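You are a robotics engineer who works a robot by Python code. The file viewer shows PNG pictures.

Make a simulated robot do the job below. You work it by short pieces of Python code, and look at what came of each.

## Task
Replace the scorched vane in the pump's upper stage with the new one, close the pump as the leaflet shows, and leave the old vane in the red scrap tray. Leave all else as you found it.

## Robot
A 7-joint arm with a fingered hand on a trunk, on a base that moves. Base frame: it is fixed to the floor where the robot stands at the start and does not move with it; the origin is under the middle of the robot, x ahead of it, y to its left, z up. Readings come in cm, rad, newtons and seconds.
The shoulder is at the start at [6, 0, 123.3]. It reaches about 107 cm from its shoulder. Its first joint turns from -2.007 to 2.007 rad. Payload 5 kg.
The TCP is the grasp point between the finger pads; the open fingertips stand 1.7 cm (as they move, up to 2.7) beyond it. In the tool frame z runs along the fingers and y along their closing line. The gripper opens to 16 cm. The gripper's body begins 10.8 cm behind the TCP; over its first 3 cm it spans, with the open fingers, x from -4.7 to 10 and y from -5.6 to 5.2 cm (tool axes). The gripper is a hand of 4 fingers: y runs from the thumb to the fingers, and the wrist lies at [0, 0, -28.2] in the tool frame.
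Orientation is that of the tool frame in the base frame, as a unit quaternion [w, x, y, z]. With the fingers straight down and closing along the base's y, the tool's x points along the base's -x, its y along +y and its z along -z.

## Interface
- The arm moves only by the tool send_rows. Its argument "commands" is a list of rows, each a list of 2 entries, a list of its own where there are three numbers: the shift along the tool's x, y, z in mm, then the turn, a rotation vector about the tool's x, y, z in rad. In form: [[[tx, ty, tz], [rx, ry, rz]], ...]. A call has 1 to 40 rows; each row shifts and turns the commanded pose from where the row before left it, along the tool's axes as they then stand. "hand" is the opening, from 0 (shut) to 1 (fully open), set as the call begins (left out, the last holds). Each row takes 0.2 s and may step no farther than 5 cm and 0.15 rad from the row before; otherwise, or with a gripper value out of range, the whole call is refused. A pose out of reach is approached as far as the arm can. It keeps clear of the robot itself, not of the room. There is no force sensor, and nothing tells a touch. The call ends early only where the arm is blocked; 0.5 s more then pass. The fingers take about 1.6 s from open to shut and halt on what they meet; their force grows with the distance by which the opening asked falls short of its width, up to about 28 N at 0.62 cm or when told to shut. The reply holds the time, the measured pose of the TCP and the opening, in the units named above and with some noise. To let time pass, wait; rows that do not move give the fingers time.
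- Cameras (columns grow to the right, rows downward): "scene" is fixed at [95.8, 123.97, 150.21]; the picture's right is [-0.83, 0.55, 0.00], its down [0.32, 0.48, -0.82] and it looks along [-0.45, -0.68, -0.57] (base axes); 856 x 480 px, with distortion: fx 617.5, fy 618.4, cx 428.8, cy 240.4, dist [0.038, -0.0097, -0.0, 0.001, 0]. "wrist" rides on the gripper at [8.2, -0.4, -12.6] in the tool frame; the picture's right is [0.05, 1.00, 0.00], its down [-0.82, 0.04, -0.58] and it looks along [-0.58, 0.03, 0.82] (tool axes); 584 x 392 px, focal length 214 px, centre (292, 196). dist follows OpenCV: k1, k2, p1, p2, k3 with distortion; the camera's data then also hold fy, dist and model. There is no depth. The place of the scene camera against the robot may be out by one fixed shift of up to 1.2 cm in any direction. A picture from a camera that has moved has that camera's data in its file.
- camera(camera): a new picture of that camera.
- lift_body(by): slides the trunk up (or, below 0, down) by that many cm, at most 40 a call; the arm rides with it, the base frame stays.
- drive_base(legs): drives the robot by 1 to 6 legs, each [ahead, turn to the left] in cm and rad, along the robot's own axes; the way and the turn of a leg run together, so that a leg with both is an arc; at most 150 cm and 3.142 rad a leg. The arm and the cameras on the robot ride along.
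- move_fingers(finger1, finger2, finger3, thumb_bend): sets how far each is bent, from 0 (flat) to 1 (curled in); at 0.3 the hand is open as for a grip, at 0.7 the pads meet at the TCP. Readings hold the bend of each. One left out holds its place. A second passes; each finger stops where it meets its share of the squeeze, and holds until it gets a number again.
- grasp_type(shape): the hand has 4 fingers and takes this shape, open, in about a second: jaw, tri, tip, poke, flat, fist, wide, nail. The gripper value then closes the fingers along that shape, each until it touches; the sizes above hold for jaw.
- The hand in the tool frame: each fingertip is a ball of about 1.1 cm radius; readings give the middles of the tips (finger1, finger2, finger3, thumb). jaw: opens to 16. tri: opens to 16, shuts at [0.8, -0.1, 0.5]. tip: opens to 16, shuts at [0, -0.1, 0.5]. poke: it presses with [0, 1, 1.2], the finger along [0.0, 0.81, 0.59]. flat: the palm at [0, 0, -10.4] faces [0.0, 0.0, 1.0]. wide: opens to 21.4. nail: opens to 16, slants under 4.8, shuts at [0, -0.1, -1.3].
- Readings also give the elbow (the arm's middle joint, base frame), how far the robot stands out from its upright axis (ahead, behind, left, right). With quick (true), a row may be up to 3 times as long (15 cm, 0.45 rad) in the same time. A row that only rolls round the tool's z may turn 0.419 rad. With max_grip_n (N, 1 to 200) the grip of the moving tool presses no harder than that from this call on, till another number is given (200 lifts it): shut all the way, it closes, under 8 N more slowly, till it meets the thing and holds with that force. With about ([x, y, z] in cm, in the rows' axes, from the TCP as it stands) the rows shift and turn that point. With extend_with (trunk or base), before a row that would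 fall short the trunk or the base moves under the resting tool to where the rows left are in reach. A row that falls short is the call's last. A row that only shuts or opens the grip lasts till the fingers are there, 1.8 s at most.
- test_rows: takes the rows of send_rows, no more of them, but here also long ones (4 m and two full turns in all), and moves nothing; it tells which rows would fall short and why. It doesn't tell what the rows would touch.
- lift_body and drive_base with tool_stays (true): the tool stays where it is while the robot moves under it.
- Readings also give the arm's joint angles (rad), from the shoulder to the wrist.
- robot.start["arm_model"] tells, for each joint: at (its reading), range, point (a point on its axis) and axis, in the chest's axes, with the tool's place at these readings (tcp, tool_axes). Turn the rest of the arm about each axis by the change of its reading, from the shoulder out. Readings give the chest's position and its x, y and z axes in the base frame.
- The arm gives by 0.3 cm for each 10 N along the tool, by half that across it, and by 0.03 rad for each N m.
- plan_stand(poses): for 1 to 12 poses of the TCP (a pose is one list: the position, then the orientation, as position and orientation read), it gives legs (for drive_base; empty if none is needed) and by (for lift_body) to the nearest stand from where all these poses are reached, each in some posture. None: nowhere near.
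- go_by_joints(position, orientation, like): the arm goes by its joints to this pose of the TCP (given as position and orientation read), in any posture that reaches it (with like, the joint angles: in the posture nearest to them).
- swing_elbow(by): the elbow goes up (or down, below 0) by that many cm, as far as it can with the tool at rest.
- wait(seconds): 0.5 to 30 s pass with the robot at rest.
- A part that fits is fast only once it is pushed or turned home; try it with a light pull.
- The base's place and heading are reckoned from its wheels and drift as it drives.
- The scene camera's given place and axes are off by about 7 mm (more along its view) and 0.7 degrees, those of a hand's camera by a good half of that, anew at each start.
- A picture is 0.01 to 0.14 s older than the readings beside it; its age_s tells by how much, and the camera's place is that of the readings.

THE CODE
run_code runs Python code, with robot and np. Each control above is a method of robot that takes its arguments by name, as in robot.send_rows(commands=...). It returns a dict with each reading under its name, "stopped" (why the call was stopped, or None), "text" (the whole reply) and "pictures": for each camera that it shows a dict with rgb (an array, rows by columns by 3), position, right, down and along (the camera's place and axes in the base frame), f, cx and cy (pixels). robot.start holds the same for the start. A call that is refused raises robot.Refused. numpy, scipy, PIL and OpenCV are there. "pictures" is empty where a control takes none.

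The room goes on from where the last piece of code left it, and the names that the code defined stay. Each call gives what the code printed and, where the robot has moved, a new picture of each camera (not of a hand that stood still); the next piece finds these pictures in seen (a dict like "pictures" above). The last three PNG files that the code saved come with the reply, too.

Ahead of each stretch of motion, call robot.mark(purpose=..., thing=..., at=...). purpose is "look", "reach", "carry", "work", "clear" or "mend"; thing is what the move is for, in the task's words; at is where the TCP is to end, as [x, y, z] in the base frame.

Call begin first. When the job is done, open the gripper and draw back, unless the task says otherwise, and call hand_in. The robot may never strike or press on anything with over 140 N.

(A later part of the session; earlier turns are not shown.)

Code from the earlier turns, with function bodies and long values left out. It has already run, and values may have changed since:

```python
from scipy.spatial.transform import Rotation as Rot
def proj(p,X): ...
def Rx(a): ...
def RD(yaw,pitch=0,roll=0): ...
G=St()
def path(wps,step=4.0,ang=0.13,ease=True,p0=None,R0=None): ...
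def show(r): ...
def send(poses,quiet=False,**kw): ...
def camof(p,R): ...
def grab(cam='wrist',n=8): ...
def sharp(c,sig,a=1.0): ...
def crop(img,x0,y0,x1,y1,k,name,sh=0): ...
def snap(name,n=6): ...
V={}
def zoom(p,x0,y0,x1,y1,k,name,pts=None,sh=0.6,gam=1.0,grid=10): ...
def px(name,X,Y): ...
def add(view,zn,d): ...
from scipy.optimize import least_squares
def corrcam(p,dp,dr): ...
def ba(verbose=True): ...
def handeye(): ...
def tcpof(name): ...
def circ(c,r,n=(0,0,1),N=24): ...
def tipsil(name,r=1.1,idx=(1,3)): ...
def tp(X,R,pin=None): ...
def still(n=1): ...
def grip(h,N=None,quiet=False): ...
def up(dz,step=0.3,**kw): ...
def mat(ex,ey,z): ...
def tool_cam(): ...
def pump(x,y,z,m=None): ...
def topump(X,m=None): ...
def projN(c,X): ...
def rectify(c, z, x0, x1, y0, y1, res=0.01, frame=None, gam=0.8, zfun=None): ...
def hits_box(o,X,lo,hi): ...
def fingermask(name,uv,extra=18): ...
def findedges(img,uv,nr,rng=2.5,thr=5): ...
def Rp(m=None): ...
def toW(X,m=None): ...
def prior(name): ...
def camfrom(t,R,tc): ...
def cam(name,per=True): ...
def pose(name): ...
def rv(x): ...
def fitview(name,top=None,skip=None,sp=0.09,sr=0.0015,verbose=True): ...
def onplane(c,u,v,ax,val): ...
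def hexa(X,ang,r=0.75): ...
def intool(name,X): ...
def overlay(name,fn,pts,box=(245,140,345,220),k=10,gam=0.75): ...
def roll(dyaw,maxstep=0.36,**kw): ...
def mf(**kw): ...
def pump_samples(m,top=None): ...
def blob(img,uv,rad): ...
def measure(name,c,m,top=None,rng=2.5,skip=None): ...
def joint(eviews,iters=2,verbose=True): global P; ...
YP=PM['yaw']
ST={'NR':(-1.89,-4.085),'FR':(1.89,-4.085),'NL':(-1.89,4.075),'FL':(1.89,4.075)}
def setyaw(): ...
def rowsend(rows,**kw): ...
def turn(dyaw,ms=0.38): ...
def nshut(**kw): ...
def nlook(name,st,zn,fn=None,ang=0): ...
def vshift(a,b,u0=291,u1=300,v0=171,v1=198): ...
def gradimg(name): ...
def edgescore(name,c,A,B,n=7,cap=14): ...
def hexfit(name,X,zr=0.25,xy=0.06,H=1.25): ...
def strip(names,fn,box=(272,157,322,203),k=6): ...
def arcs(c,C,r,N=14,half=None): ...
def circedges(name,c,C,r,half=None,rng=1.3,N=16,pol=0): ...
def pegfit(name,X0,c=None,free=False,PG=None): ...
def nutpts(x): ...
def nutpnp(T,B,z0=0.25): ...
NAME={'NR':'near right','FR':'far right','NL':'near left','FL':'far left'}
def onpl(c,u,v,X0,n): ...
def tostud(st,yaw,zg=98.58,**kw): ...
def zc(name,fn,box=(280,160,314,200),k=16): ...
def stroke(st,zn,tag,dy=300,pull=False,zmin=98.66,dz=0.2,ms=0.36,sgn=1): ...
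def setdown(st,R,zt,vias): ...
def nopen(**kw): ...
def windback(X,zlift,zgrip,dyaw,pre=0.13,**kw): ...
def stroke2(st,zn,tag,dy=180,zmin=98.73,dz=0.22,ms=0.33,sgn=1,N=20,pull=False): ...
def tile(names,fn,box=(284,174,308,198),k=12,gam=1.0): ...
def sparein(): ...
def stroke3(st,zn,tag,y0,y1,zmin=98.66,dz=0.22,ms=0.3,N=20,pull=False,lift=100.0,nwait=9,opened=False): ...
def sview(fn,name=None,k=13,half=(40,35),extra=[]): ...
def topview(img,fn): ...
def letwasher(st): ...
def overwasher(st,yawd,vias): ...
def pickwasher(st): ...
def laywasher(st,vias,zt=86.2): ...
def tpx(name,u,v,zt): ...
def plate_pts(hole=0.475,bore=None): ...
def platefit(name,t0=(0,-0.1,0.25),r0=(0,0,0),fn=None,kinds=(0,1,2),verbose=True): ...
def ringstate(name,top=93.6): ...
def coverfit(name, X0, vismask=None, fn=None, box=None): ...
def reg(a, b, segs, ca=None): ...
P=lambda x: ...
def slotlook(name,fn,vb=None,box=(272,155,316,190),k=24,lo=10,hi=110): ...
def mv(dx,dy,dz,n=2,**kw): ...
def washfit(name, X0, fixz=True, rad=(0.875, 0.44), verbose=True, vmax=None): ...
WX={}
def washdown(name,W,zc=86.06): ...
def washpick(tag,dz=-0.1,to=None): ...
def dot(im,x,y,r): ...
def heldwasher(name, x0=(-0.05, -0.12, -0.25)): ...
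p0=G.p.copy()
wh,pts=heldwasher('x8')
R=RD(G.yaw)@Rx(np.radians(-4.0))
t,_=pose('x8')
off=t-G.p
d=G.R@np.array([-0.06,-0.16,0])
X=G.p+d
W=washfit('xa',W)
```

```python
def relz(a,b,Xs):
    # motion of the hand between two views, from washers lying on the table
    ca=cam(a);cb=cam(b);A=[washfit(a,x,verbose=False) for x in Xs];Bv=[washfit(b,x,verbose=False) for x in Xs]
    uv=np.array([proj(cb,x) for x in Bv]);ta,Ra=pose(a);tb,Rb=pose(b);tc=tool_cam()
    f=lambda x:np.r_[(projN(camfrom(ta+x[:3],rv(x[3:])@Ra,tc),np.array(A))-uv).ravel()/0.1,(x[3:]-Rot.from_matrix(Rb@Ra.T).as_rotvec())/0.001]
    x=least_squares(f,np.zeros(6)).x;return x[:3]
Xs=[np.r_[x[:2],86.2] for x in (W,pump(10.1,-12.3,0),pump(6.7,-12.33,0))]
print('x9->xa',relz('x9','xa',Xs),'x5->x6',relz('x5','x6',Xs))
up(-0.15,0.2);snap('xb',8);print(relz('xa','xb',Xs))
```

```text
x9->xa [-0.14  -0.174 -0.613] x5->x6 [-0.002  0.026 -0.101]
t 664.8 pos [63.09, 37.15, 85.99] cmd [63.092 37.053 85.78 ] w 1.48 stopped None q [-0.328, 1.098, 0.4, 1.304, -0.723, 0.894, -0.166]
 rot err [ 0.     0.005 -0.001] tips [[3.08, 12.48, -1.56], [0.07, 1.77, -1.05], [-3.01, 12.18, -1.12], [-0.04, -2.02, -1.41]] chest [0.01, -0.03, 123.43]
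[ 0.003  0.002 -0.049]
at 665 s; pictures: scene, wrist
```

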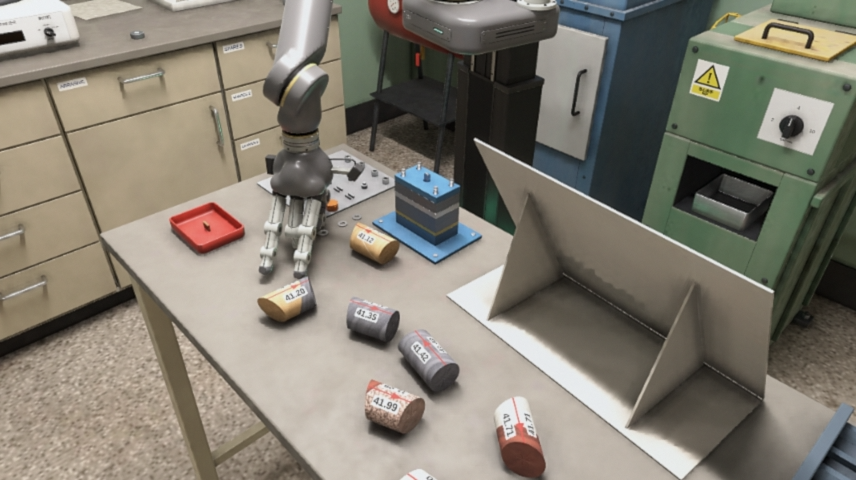

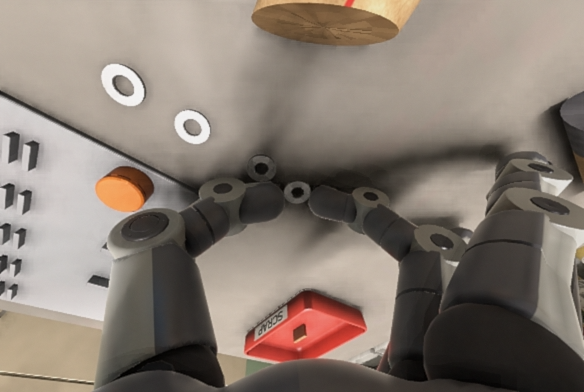

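```python
up(-0.12,0.2);snap('xc',8);print(relz('xb','xc',Xs))
strip(['xa','xb','xc'],'a.png',box=(260,165,330,225),k=7)
```

```text
t 665.2 pos [63.1, 37.23, 85.88] cmd [63.092 37.053 85.66 ] w 1.55 stopped None q [-0.328, 1.1, 0.4, 1.3, -0.723, 0.895, -0.168]
 rot err [ 0.     0.005 -0.003] tips [[3.08, 12.48, -1.56], [0.07, 1.77, -1.05], [-3.01, 12.18, -1.12], [-0.04, -2.02, -1.41]] chest [-0.01, -0.03, 123.43]
[ 0.035  0.013 -0.016]
at 665 s; pictures: scene, wrist, a.png
```

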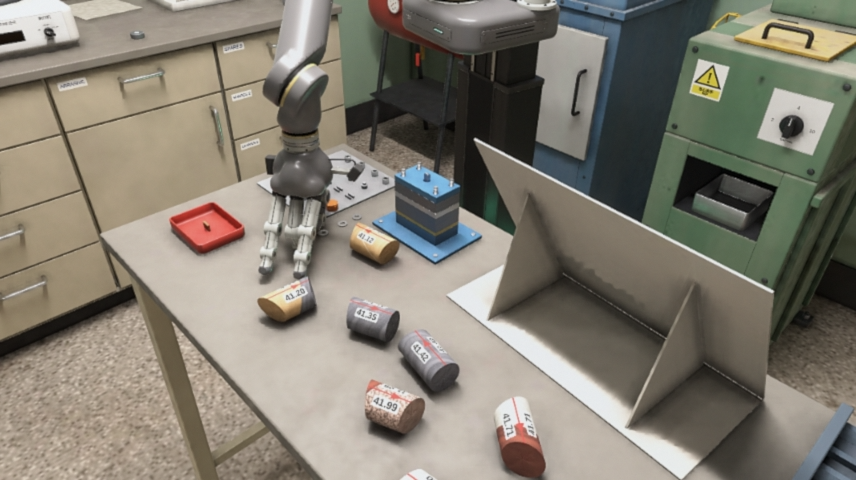

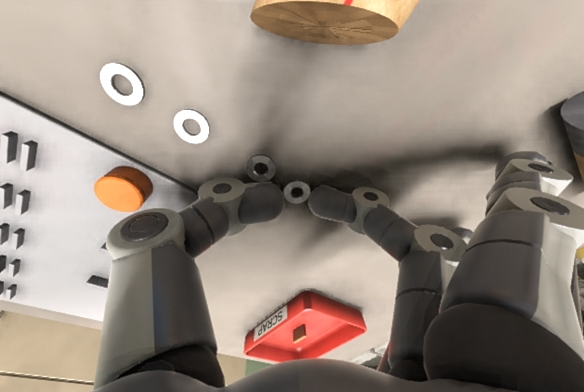

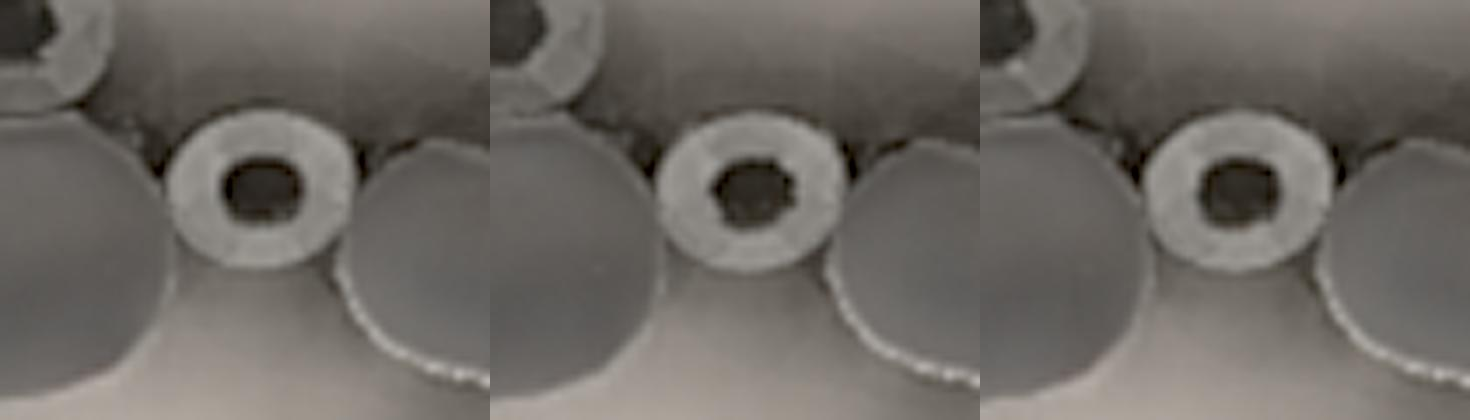

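```python
def nailclose(h=0.03,nmax=5):
    for i in range(nmax):
        r=send([(G.p+[0,0,0.012 if i else 0.05],G.R)],quiet=True,**(dict(hand=h,max_grip_n=5) if i==0 else {}))
        ft=r['fingertips'];print(round(r['t'],2) if 't' in r else r.get('time'),r['gripper_width'],ft[0],ft[1],ft[3],r['position'])
        if r['gripper_width']<1.0 and i>=1: break
nailclose()
snap('xd',3)
p0=G.p.copy();send([(p0+[0,0,z],G.R) for z in(0.45,1.0,1.8)])
snap('xe',8)
strip(['xc','xd','xe'],'a.png',box=(260,165,330,225),k=7)
```

```text
666.3 0.93 [2.98, 11.2, -0.48] [0.04, 1.54, -1.21] [-0.04, -1.78, -1.37] [63.08, 37.21, 85.88]
667.0 0.82 [3.01, 10.39, 0.07] [-0.09, 1.41, -1.09] [-0.04, -1.78, -1.37] [63.02, 37.32, 86.01]
t 668.0 pos [62.88, 37.16, 87.69] cmd [63.092 37.053 87.522] w 0.8 stopped None q [-0.325, 1.066, 0.405, 1.316, -0.717, 0.913, -0.175]
 rot err [-0.002  0.004 -0.003] tips [[3.03, 10.01, 0.23], [-0.03, 1.37, -1.13], [-3.02, 10.83, -0.19], [-0.04, -1.78, -1.37]] chest [0.01, -0.02, 123.42]
at 668 s; pictures: scene, wrist, a.png
```

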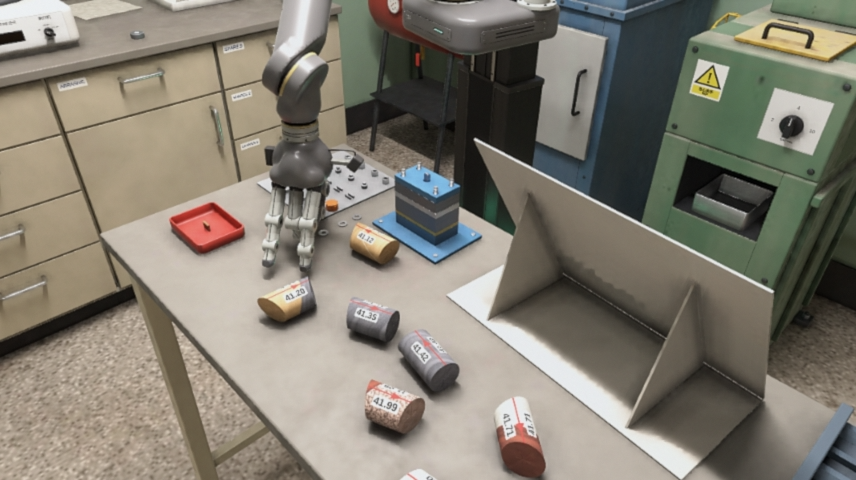

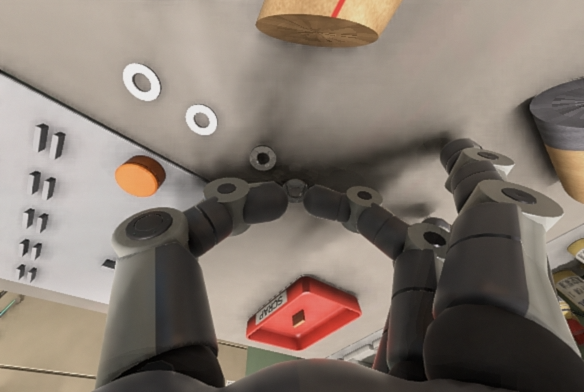

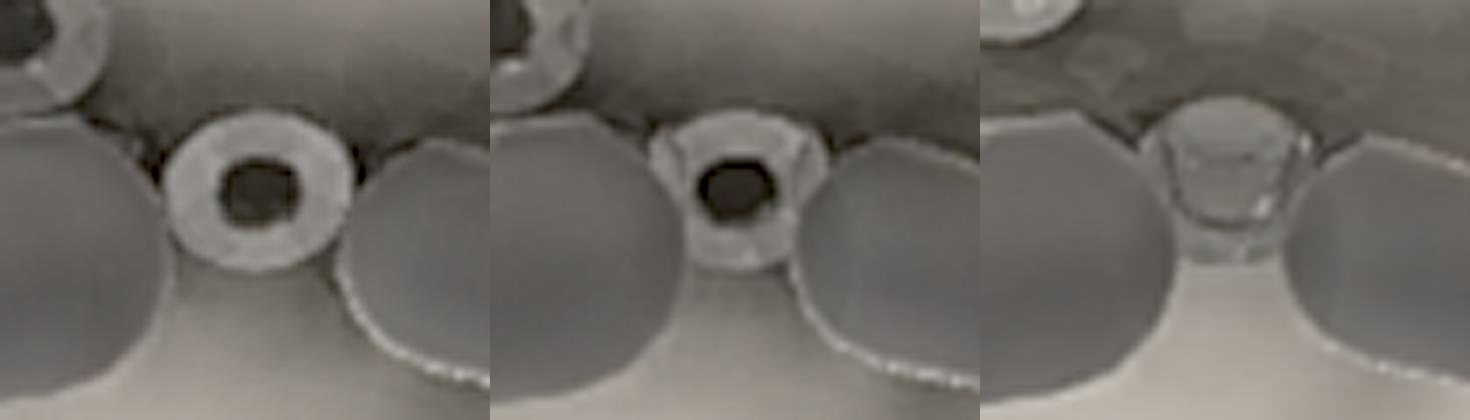

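```python
WH=np.array([0.0,-0.17,-0.1])
def tostudw(st,yawd,vias,tip=-2.0,z=98.55):
    yt=YP+np.radians(yawd);R=RD(yt)@Rx(np.radians(tip));y0=G.yaw
    X=pump(*ST[st],0)-R@WH-np.array([0.0,0.03,0]);X[2]=0
    robot.mark(purpose='carry',thing='washer for the '+NAME[st]+' stud',at=[float(x) for x in X+[0,0,97.1]])
    pl=path([(pump(*v[:3]),RD(y0+(yt-y0)*v[3])@Rx(np.radians(tip))) for v in vias]+[(X+[0,0,100.0],R),(X+[0,0,z],R)],step=2.8,ang=0.13)
    send(pl);G.yaw=yt
def washlook(name,st,fn='a.png',zw=-0.1):
    snap(name,12);fitview(name,top=96.8);t,R=pose(name)
    wh,pts=heldwasher(name,(0.0,-0.17,zw));Wp=topump(t+R@wh);c=cam(name)
    a=np.linspace(0,2*np.pi,16,endpoint=False)
    pp=[tuple(p) for p in pts]+[tuple(proj(c,pump(ST[st][0]+0.3*np.cos(x),ST[st][1]+0.3*np.sin(x),97.95)))+((255,0,0),) for x in a]
    zoom(V[name],268,162,324,214,17,fn,pp,gam=0.7)
    e=np.array(ST[st])-Wp[:2];print('washer in tool',wh,'pump',Wp,'to go',e);return e
tostudw('NL',-55,[(16.3,-11.8,92,0),(11,-7,99,0),(2,1.5,101,0)])
e=washlook('xf','NL')
```

```text
t 671.2 pos [41.36, 50.0, 98.62] cmd [41.427 50.022 98.55 ] w 0.79 stopped None q [-0.627, 0.763, 0.468, 1.59, -0.7, 0.998, 0.204]
 rot err [-0.001  0.002 -0.004] tips [[3.03, 10.01, 0.23], [-0.03, 1.37, -1.13], [-3.03, 10.97, -0.17], [-0.04, -1.78, -1.37]] chest [0.01, 0.09, 123.3]
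xf n 117 med 0.09 tcp(pump) [-1.773  4.126 98.687] -cmd [-0.017 -0.022  0.137] -prior [0.062 0.008 0.046] sd [0.024 0.022 0.044]
washer in tool [-0.113 -0.095 -0.1  ] pump [-1.789  3.977 98.784] to go [-0.101  0.098]
at 671 s; pictures: scene, wrist, a.png
```

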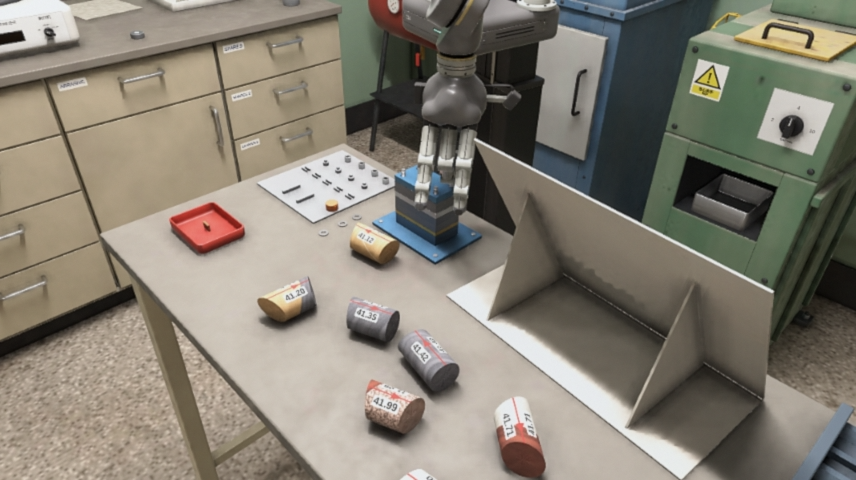

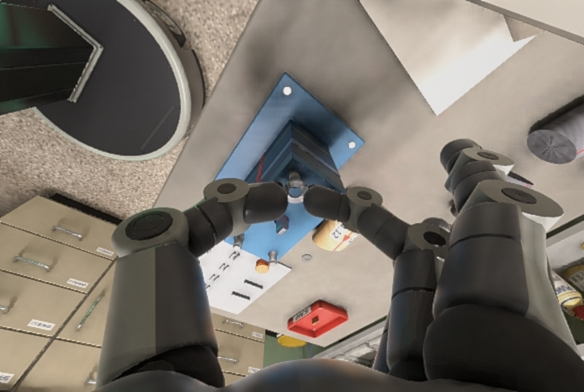

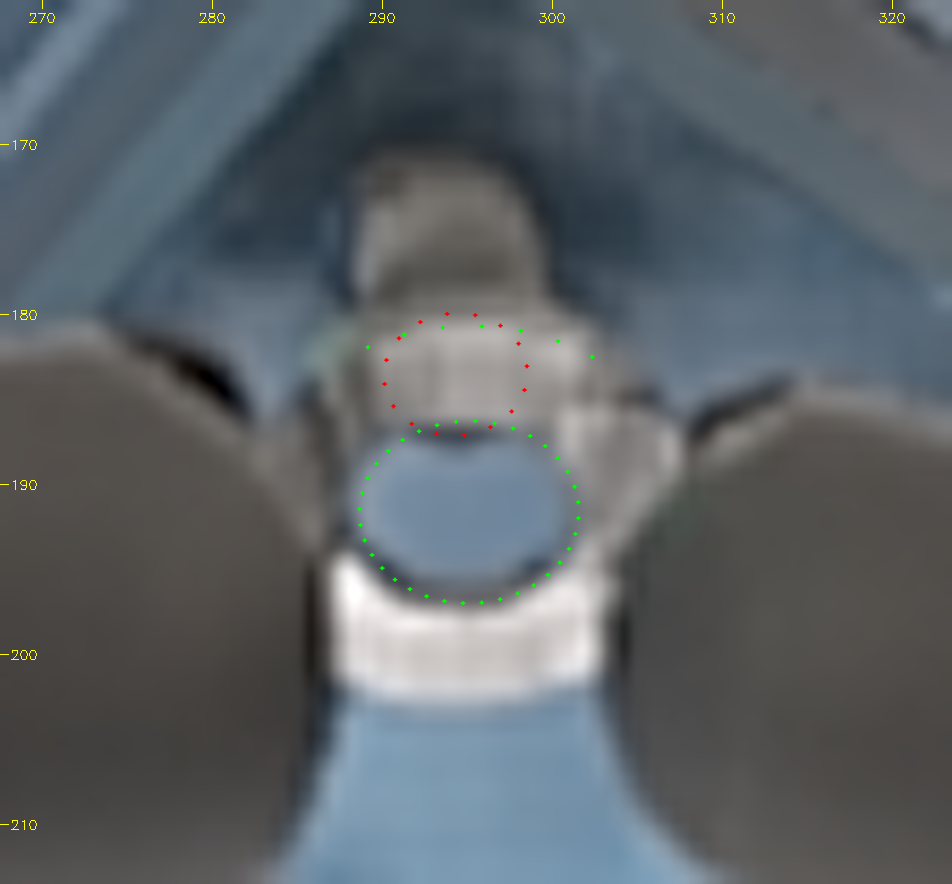

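```python
mv(e[0]*0.55,e[1]*0.55,-0.55,n=2)
e=washlook('xg','NL',zw=-0.17)
```

```text
t 671.8 pos [41.22, 50.15, 98.2] cmd [41.363 50.065 98.   ] w 0.79 stopped None q [-0.632, 0.771, 0.466, 1.588, -0.702, 0.99, 0.213]
 rot err [-0.001  0.002 -0.004] tips [[3.03, 10.01, 0.23], [-0.03, 1.37, -1.13], [-3.03, 10.97, -0.17], [-0.04, -1.78, -1.37]] chest [-0.01, 0.08, 123.3]
xg n 121 med 0.11 tcp(pump) [-1.867  4.254 98.185] -cmd [-0.067  0.044  0.185] -prior [ 0.016 -0.02  -0.002] sd [0.019 0.016 0.039]
washer in tool [-0.123 -0.131 -0.17 ] pump [-1.908  4.074 98.35 ] to go [0.018 0.001]
at 672 s; pictures: scene, wrist, a.png
```

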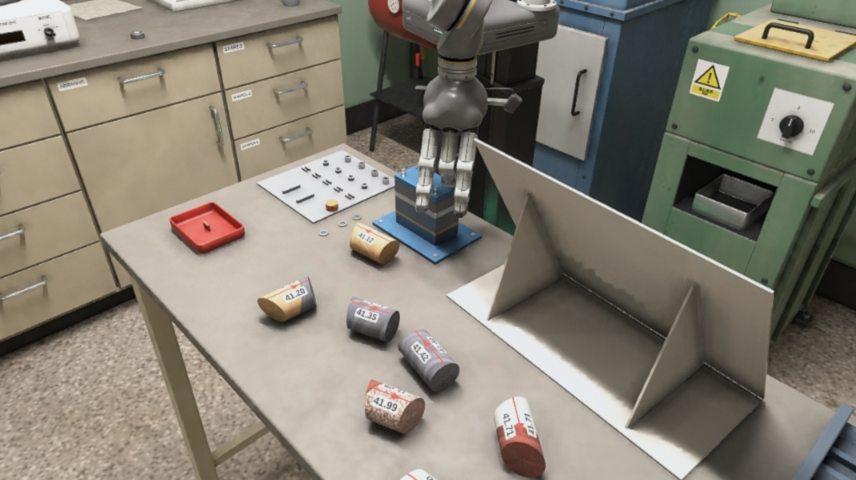

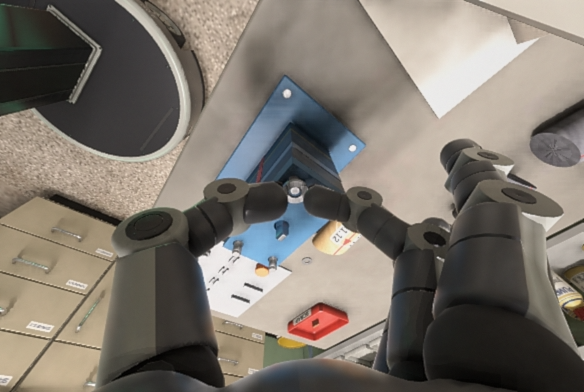

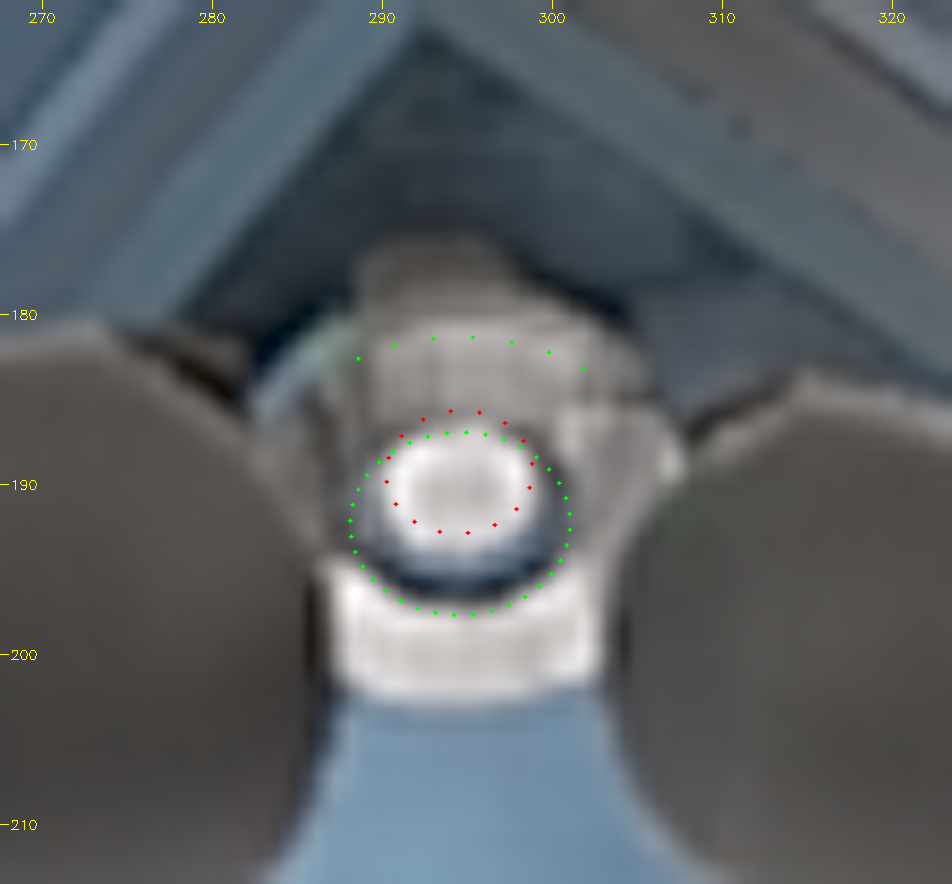

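```python
def washthread(tag,st,dx=0.0,dy=0.0,zs=(97.8,97.6,97.35,97.1)):
    d=G.R@np.array([dx,dy,0]);d[2]=0;X=G.p+d;X[2]=0
    send([(X+[0,0,z],G.R) for z in zs])
    snap(tag,8);zoom(V[tag],268,162,324,214,14,'a.png',gam=0.7)
washthread('xh','NL',dx=-0.05)
```

```text
t 672.9 pos [41.4, 50.01, 97.25] cmd [41.399 50.03  97.1  ] w 0.79 stopped None q [-0.634, 0.785, 0.459, 1.59, -0.703, 0.97, 0.222]
 rot err [-0.001  0.002 -0.004] tips [[3.03, 10.01, 0.23], [-0.03, 1.37, -1.13], [-3.03, 10.97, -0.17], [-0.04, -1.78, -1.37]] chest [-0.01, 0.08, 123.3]
at 673 s; pictures: scene, wrist, a.png
```

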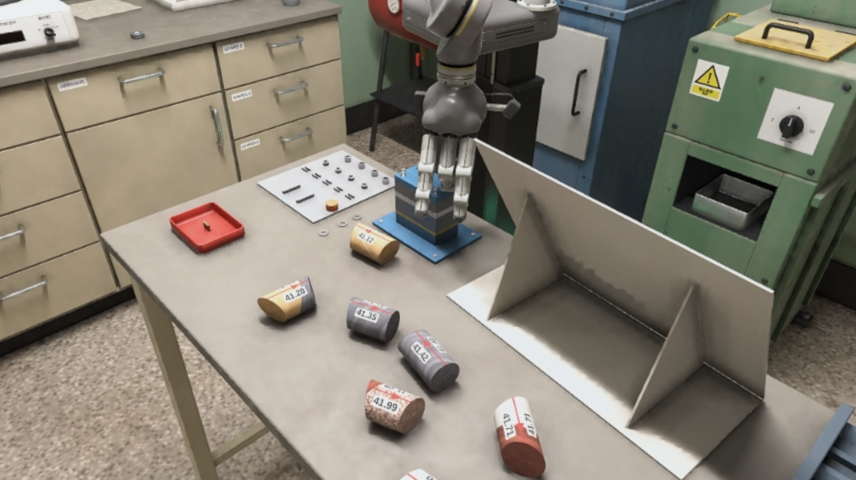

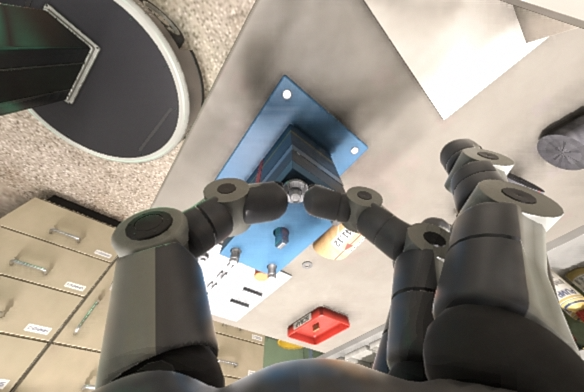

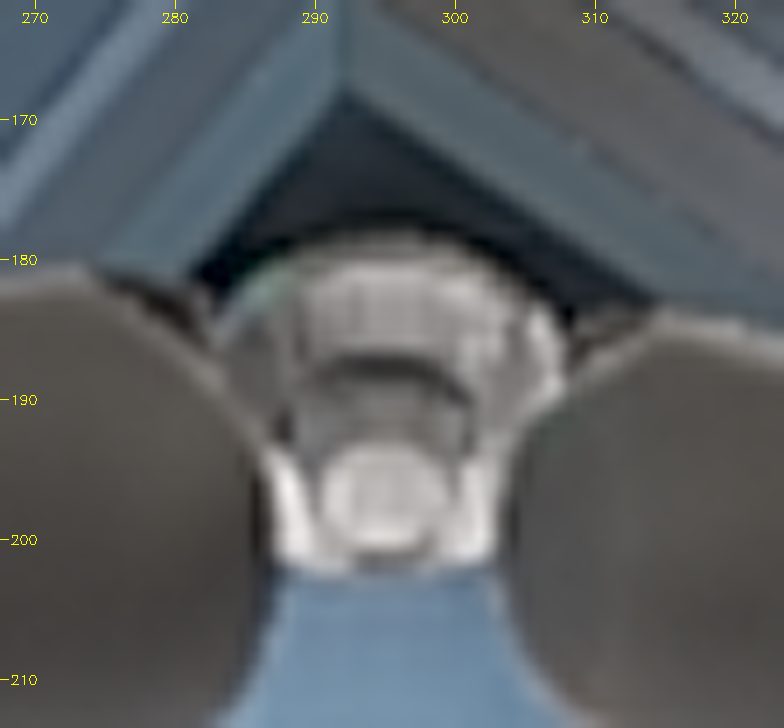

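```python
def washrelease(st,tag):
    robot.mark(purpose='clear',thing='washer on the '+NAME[st]+' stud',at=[float(x) for x in G.p+[0,0,3]])
    send([(G.p+[0,0,-0.12],G.R),(G.p+[0,0,-0.13],G.R)],hand=0.1,quiet=True)
    snap(tag,6);zoom(V[tag],268,162,324,214,12,'b.png',gam=0.7)
def towasher(W,yawd,vias,tag):
    yt=YP+np.radians(yawd);R=RD(yt)@Rx(np.radians(-4.0));y0=G.yaw
    X=W+R@np.array([0.0,0.08,0])-np.array([0,0.1,0]);X[2]=0
    robot.mark(purpose='reach',thing='next washer',at=[float(x) for x in X+[0,0,85.95]])
    p0=G.p.copy();pl=[(p0+[0,0,0.5],G.R),(p0+[0,0,1.5],G.R)]
    pl+=path([(p0+[0,0,3.0],None)]+[(pump(*v[:3]),RD(y0+(yt-y0)*v[3])@Rx(np.radians(-4))) for v in vias]+[(X+[0,0,90],R),(X+[0,0,86.6],R)],step=3.0,ang=0.14,p0=pl[-1][0])
    send(pl,hand=0.1);G.yaw=yt
    snap(tag,8);W=washfit(tag,np.r_[W[:2],86.15]);print(intool(tag,W))
    zoom(V[tag],250,160,340,225,10,'a.png',gam=0.7);return W
washrelease('NL','xi')
W=towasher(WX['NL'],-55,[(3,0.5,101,0),(11,-7.5,98.5,0)],'y0')
```

```text
t 677.3 pos [60.27, 36.79, 86.79] cmd [60.262 36.752 86.6  ] w 1.64 stopped None q [-0.328, 1.025, 0.396, 1.429, -0.712, 0.833, -0.099]
 rot err [-0.003  0.002 -0.002] tips [[3.0, 12.47, -1.48], [0.0, 1.85, -1.26], [-2.93, 12.16, -1.29], [-0.03, -2.07, -1.42]] chest [0.05, -0.03, 123.16]
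y0 washer [ 14.401 -12.282  86.15 ] n 55 med 0.36
[-0.047 -0.147  0.596]
at 677 s; pictures: scene, wrist, b.png, a.png
```

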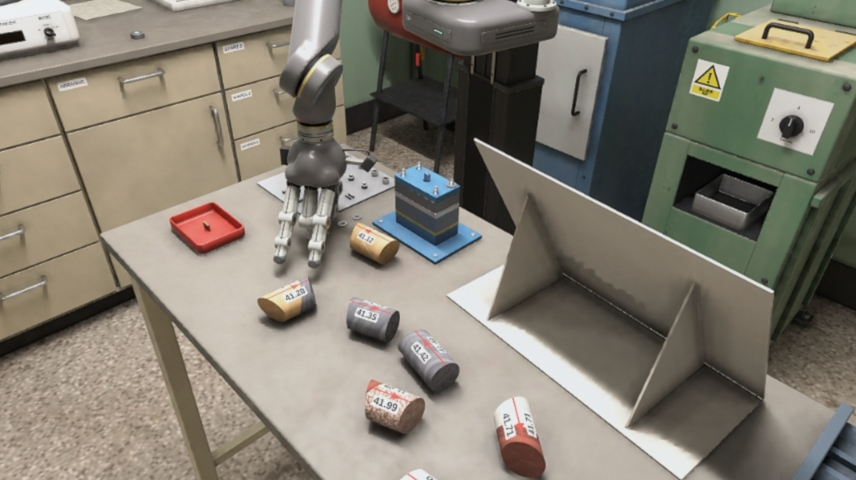

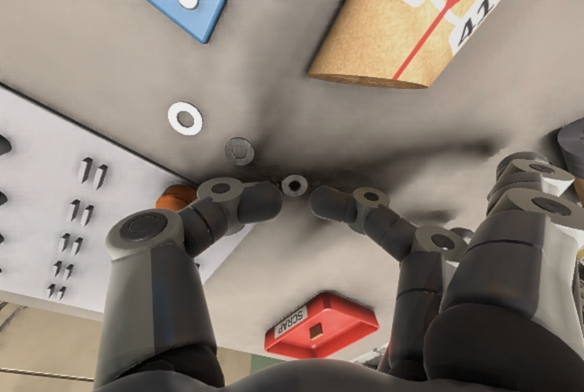

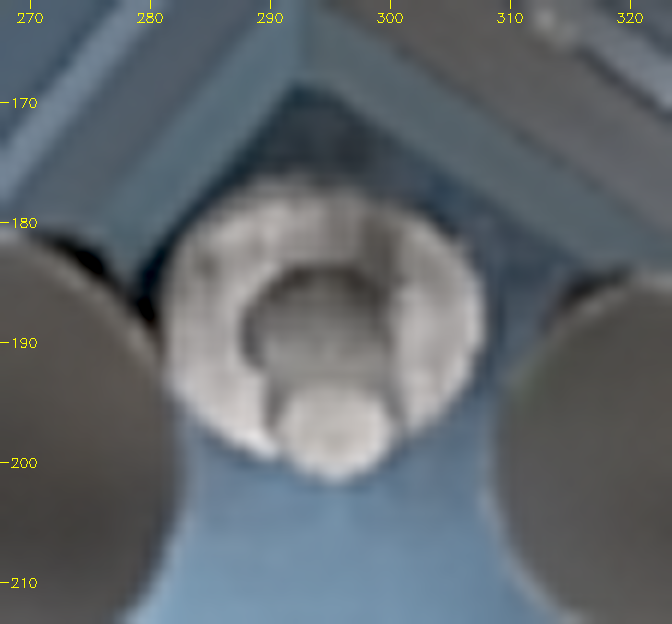

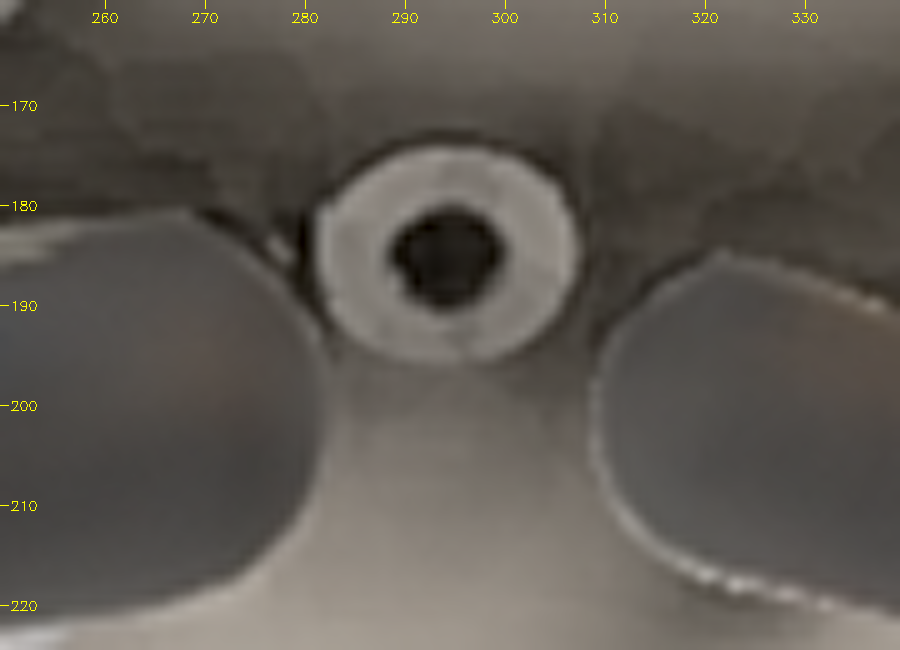

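```python
def washget(tag,W,view,zc=85.66):
    w=intool(view,W);d=G.R@np.array([w[0]+0.03,w[1]+0.05,0])*0.75;d[2]=0;X=G.p+d;X[2]=0
    send([(X+[0,0,z],G.R) for z in (86.25,85.9,zc)])
    snap(tag+'a',4)
    nailclose()
    snap(tag+'b',3)
    p0=G.p.copy();send([(p0+[0,0,z],G.R) for z in(0.45,1.0,1.8)])
    snap(tag+'c',8)
    strip([tag+'a',tag+'b',tag+'c'],'a.png',box=(260,165,330,225),k=7)
washget('y1',W,'y0')
```

```text
t 678.2 pos [60.16, 36.63, 85.88] cmd [60.22  36.691 85.66 ] w 1.71 stopped None q [-0.333, 1.04, 0.391, 1.424, -0.714, 0.819, -0.093]
 rot err [-0.003  0.002 -0.002] tips [[3.0, 12.47, -1.48], [0.0, 1.85, -1.26], [-2.93, 12.16, -1.29], [0.08, -2.08, -1.53]] chest [0.01, -0.07, 123.17]
679.3 1.03 [2.98, 11.45, -0.63] [-0.03, 1.55, -1.25] [-0.06, -1.85, -1.57] [60.15, 36.67, 85.85]
679.9 0.93 [3.01, 10.32, -0.03] [-0.03, 1.55, -1.25] [-0.02, -1.78, -1.36] [60.2, 36.9, 85.97]
t 681.0 pos [60.1, 36.9, 87.65] cmd [60.22  36.691 87.522] w 0.92 stopped None q [-0.328, 1.007, 0.4, 1.438, -0.707, 0.84, -0.105]
 rot err [-0.003  0.002 -0.006] tips [[2.92, 10.11, 0.21], [-0.03, 1.55, -1.25], [-3.0, 10.02, 0.19], [-0.02, -1.78, -1.36]] chest [0.08, -0.02, 123.16]
at 681 s; pictures: scene, wrist, a.png
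```

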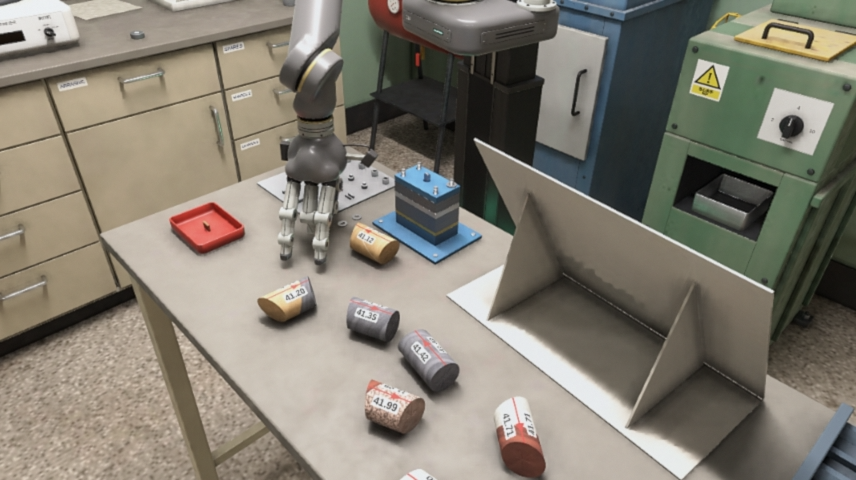

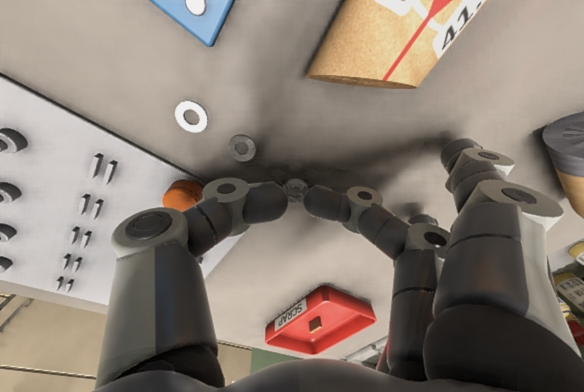

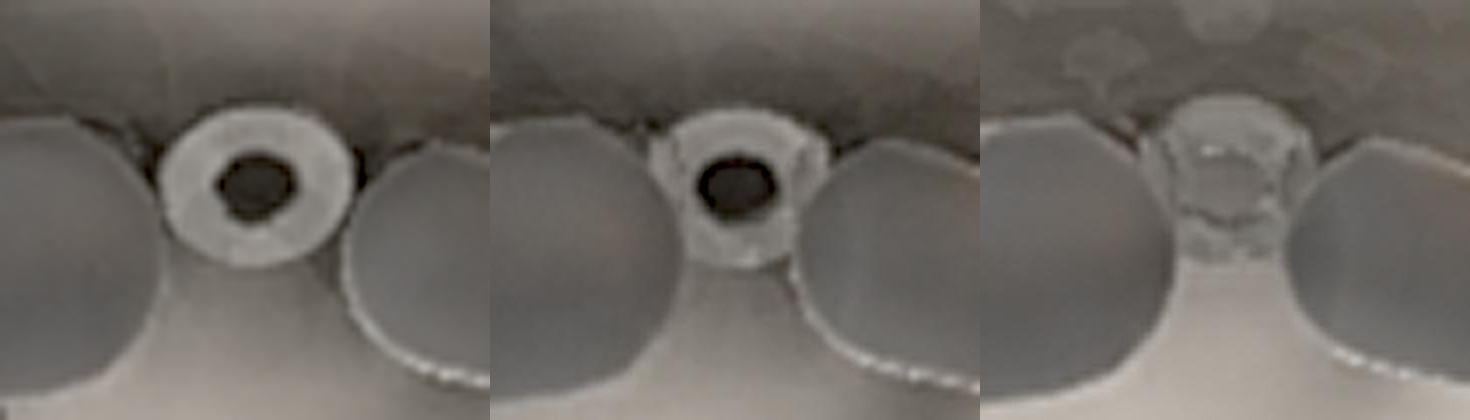

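```python
WH=np.array([-0.05,-0.12,-0.17])
tostudw('FR',-52,[(13.5,-11.8,92,0),(8,-8,99,0.5)],z=98.1)
e=washlook('y2','FR',zw=-0.17)
```

```text
t 683.6 pos [46.42, 42.65, 98.18] cmd [46.503 42.655 98.1  ] w 0.92 stopped None q [-0.456, 0.726, 0.478, 1.677, -0.681, 0.946, 0.033]
 rot err [0.003 0.001 0.003] tips [[2.92, 10.11, 0.21], [-0.03, 1.55, -1.25], [-3.0, 10.02, 0.19], [-0.02, -1.78, -1.36]] chest [-0.04, -0.09, 123.33]
y2 n 98 med 0.19 tcp(pump) [ 1.997 -3.945 98.258] -cmd [0.034 0.06  0.158] -prior [0.064 0.089 0.029] sd [0.017 0.016 0.027]
washer in tool [-0.019 -0.128 -0.17 ] pump [ 1.905 -4.041 98.424] to go [-0.015 -0.044]
at 684 s; pictures: scene, wrist, a.png
```

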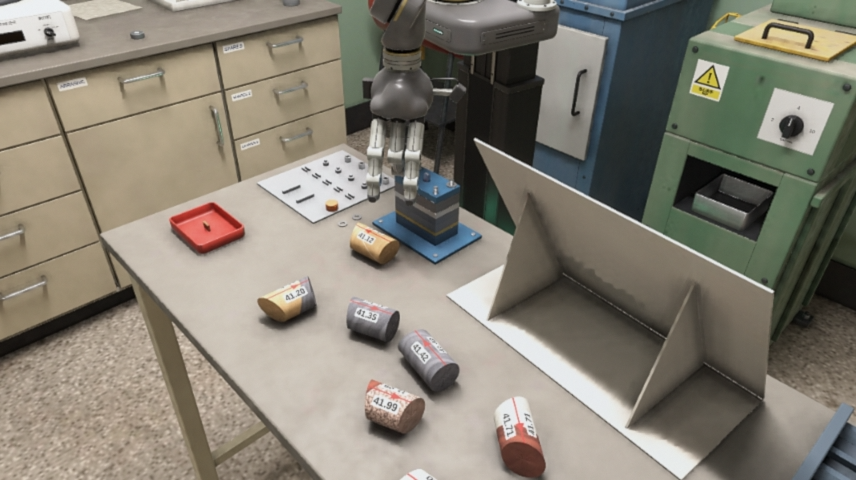

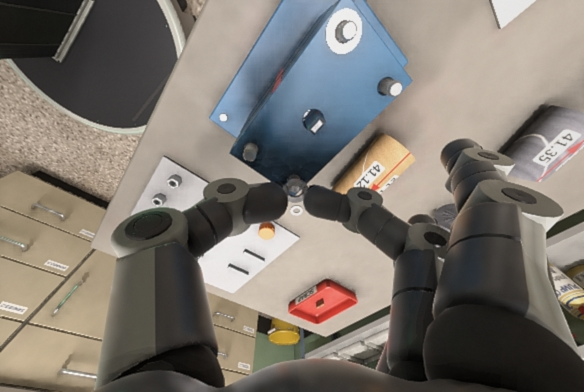

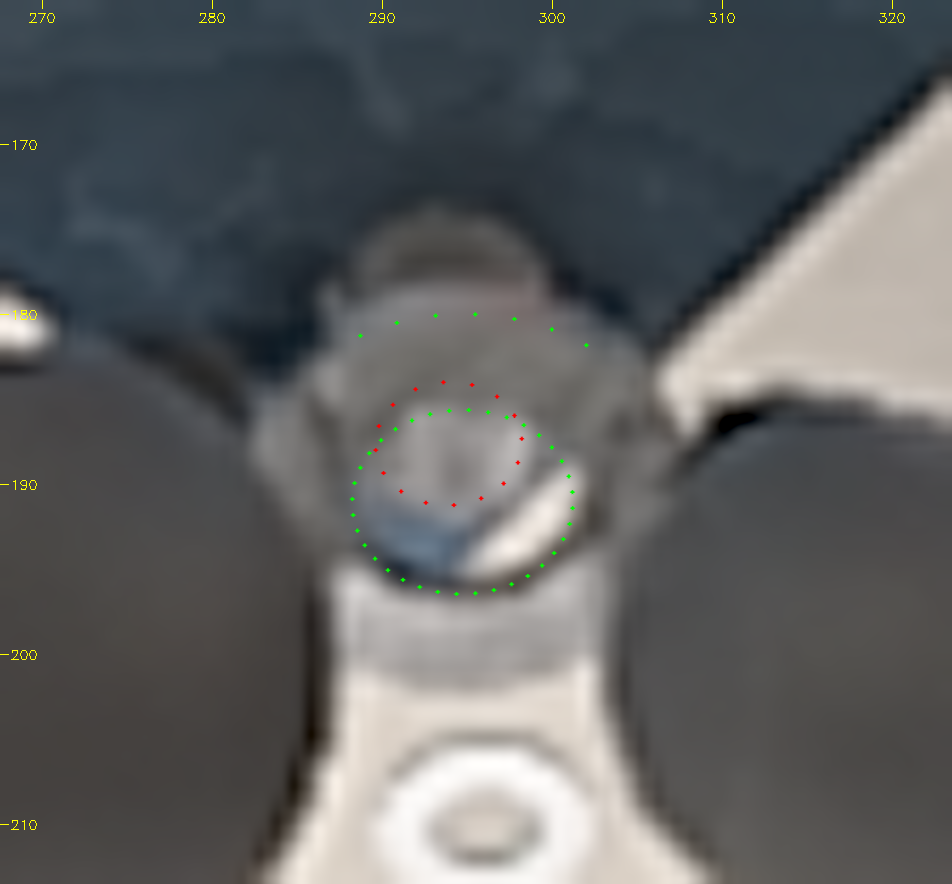

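```python
washthread('y3','FR',dx=-0.03,dy=-0.03,zs=(97.85,97.62,97.35,97.1))
```

```text
t 684.7 pos [46.5, 42.64, 97.19] cmd [46.505 42.612 97.1  ] w 0.86 stopped None q [-0.461, 0.74, 0.471, 1.681, -0.682, 0.925, 0.045]
 rot err [0.003 0.001 0.003] tips [[2.92, 10.11, 0.21], [0.03, 1.51, -1.08], [-3.0, 10.02, 0.19], [-0.02, -1.78, -1.36]] chest [-0.03, -0.08, 123.32]
at 685 s; pictures: scene, wrist, a.png
```

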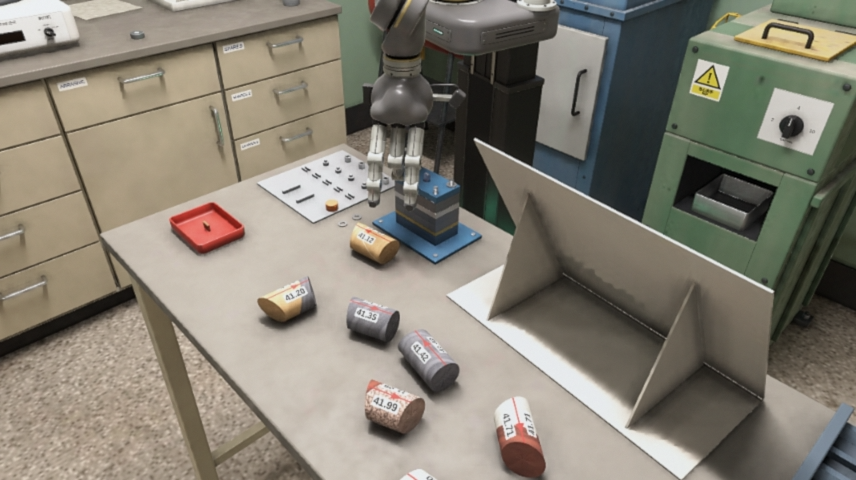

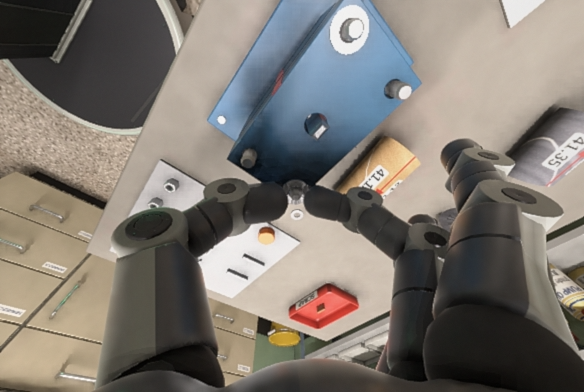

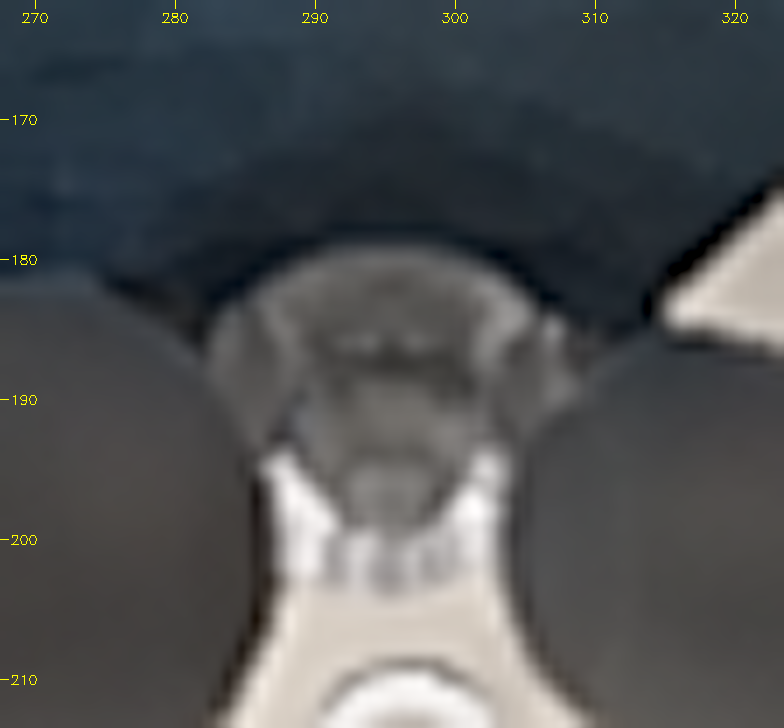

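```python
washrelease('FR','y4')
W=towasher(pump(10.03,-12.33,86.15),-118,[(6.5,-9,100,0.55),(9.6,-12,95.5,0.95)],'y5')
```

```text
t 688.9 pos [55.81, 35.87, 86.86] cmd [55.991 35.742 86.6  ] w 1.6 stopped None q [-0.534, 0.925, 0.159, 1.567, -0.494, 0.738, 0.991]
 rot err [ 0.002  0.005 -0.003] tips [[2.98, 12.52, -1.53], [0.0, 1.94, -1.14], [-3.01, 12.19, -1.17], [-0.01, -2.07, -1.33]] chest [-0.05, -0.1, 123.34]
y5 washer [  9.889 -12.306  86.15 ] n 56 med 0.3
[-0.063 -0.128  0.675]
at 689 s; pictures: scene, wrist, b.png, a.png
```

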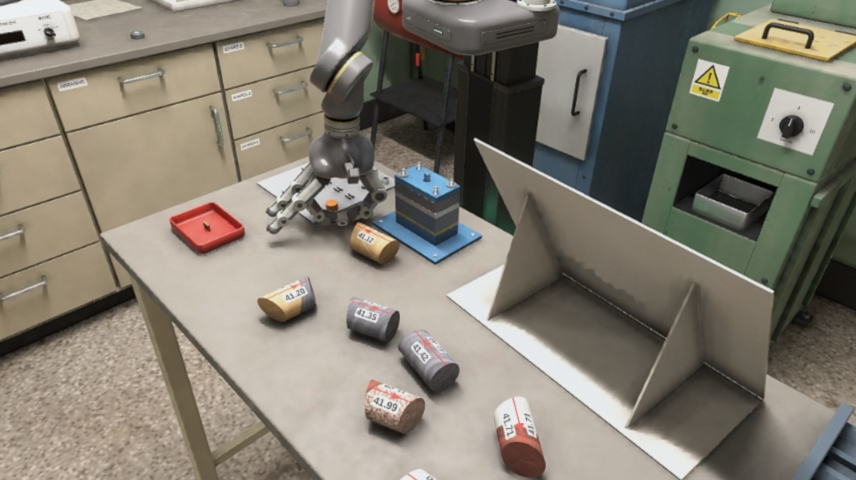

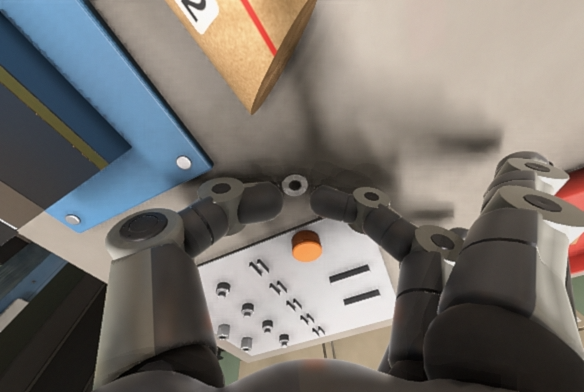

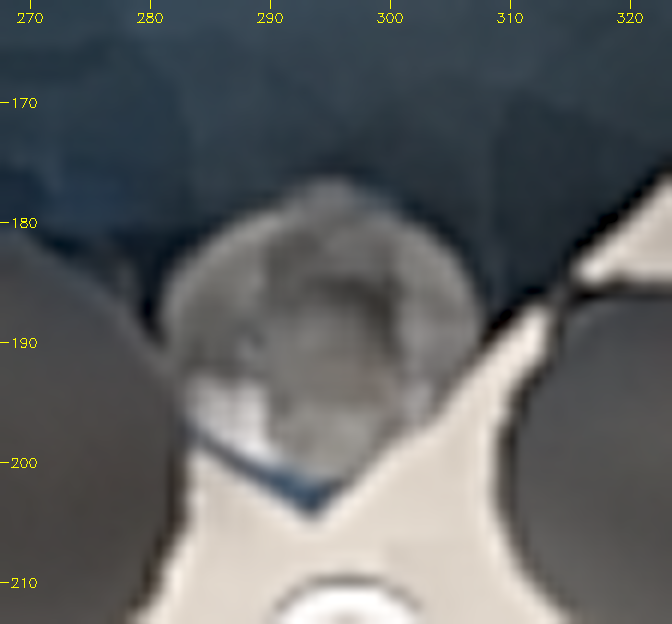

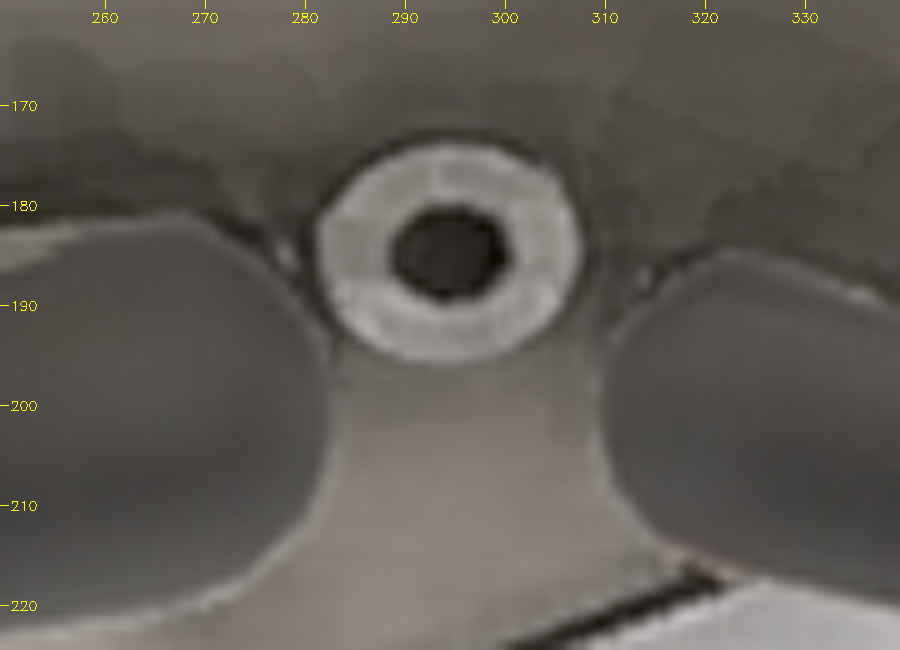

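```python
washget('y6',W,'y5',zc=85.64)
```

```text
t 689.9 pos [55.76, 35.85, 85.82] cmd [55.928 35.736 85.64 ] w 1.62 stopped None q [-0.534, 0.942, 0.157, 1.562, -0.492, 0.721, 0.995]
 rot err [ 0.003  0.006 -0.003] tips [[2.98, 12.52, -1.53], [0.0, 1.94, -1.14], [-3.01, 12.19, -1.17], [-0.01, -1.94, -1.42]] chest [-0.08, -0.11, 123.34]
691.0 1.04 [3.04, 11.38, -0.62] [0.06, 1.53, -1.14] [0.06, -1.83, -1.54] [55.93, 35.95, 85.95]
691.7 0.96 [3.07, 10.51, -0.01] [0.06, 1.53, -1.14] [-0.02, -1.9, -1.4] [56.11, 35.94, 86.04]
t 692.7 pos [55.78, 35.68, 87.64] cmd [55.928 35.736 87.502] w 0.96 stopped None q [-0.534, 0.908, 0.159, 1.58, -0.49, 0.742, 0.986]
 rot err [0.002 0.005 0.   ] tips [[3.07, 9.97, 0.23], [0.06, 1.53, -1.14], [-2.96, 10.05, 0.23], [-0.02, -1.9, -1.4]] chest [-0.05, -0.09, 123.33]
at 693 s; pictures: scene, wrist, a.png
```

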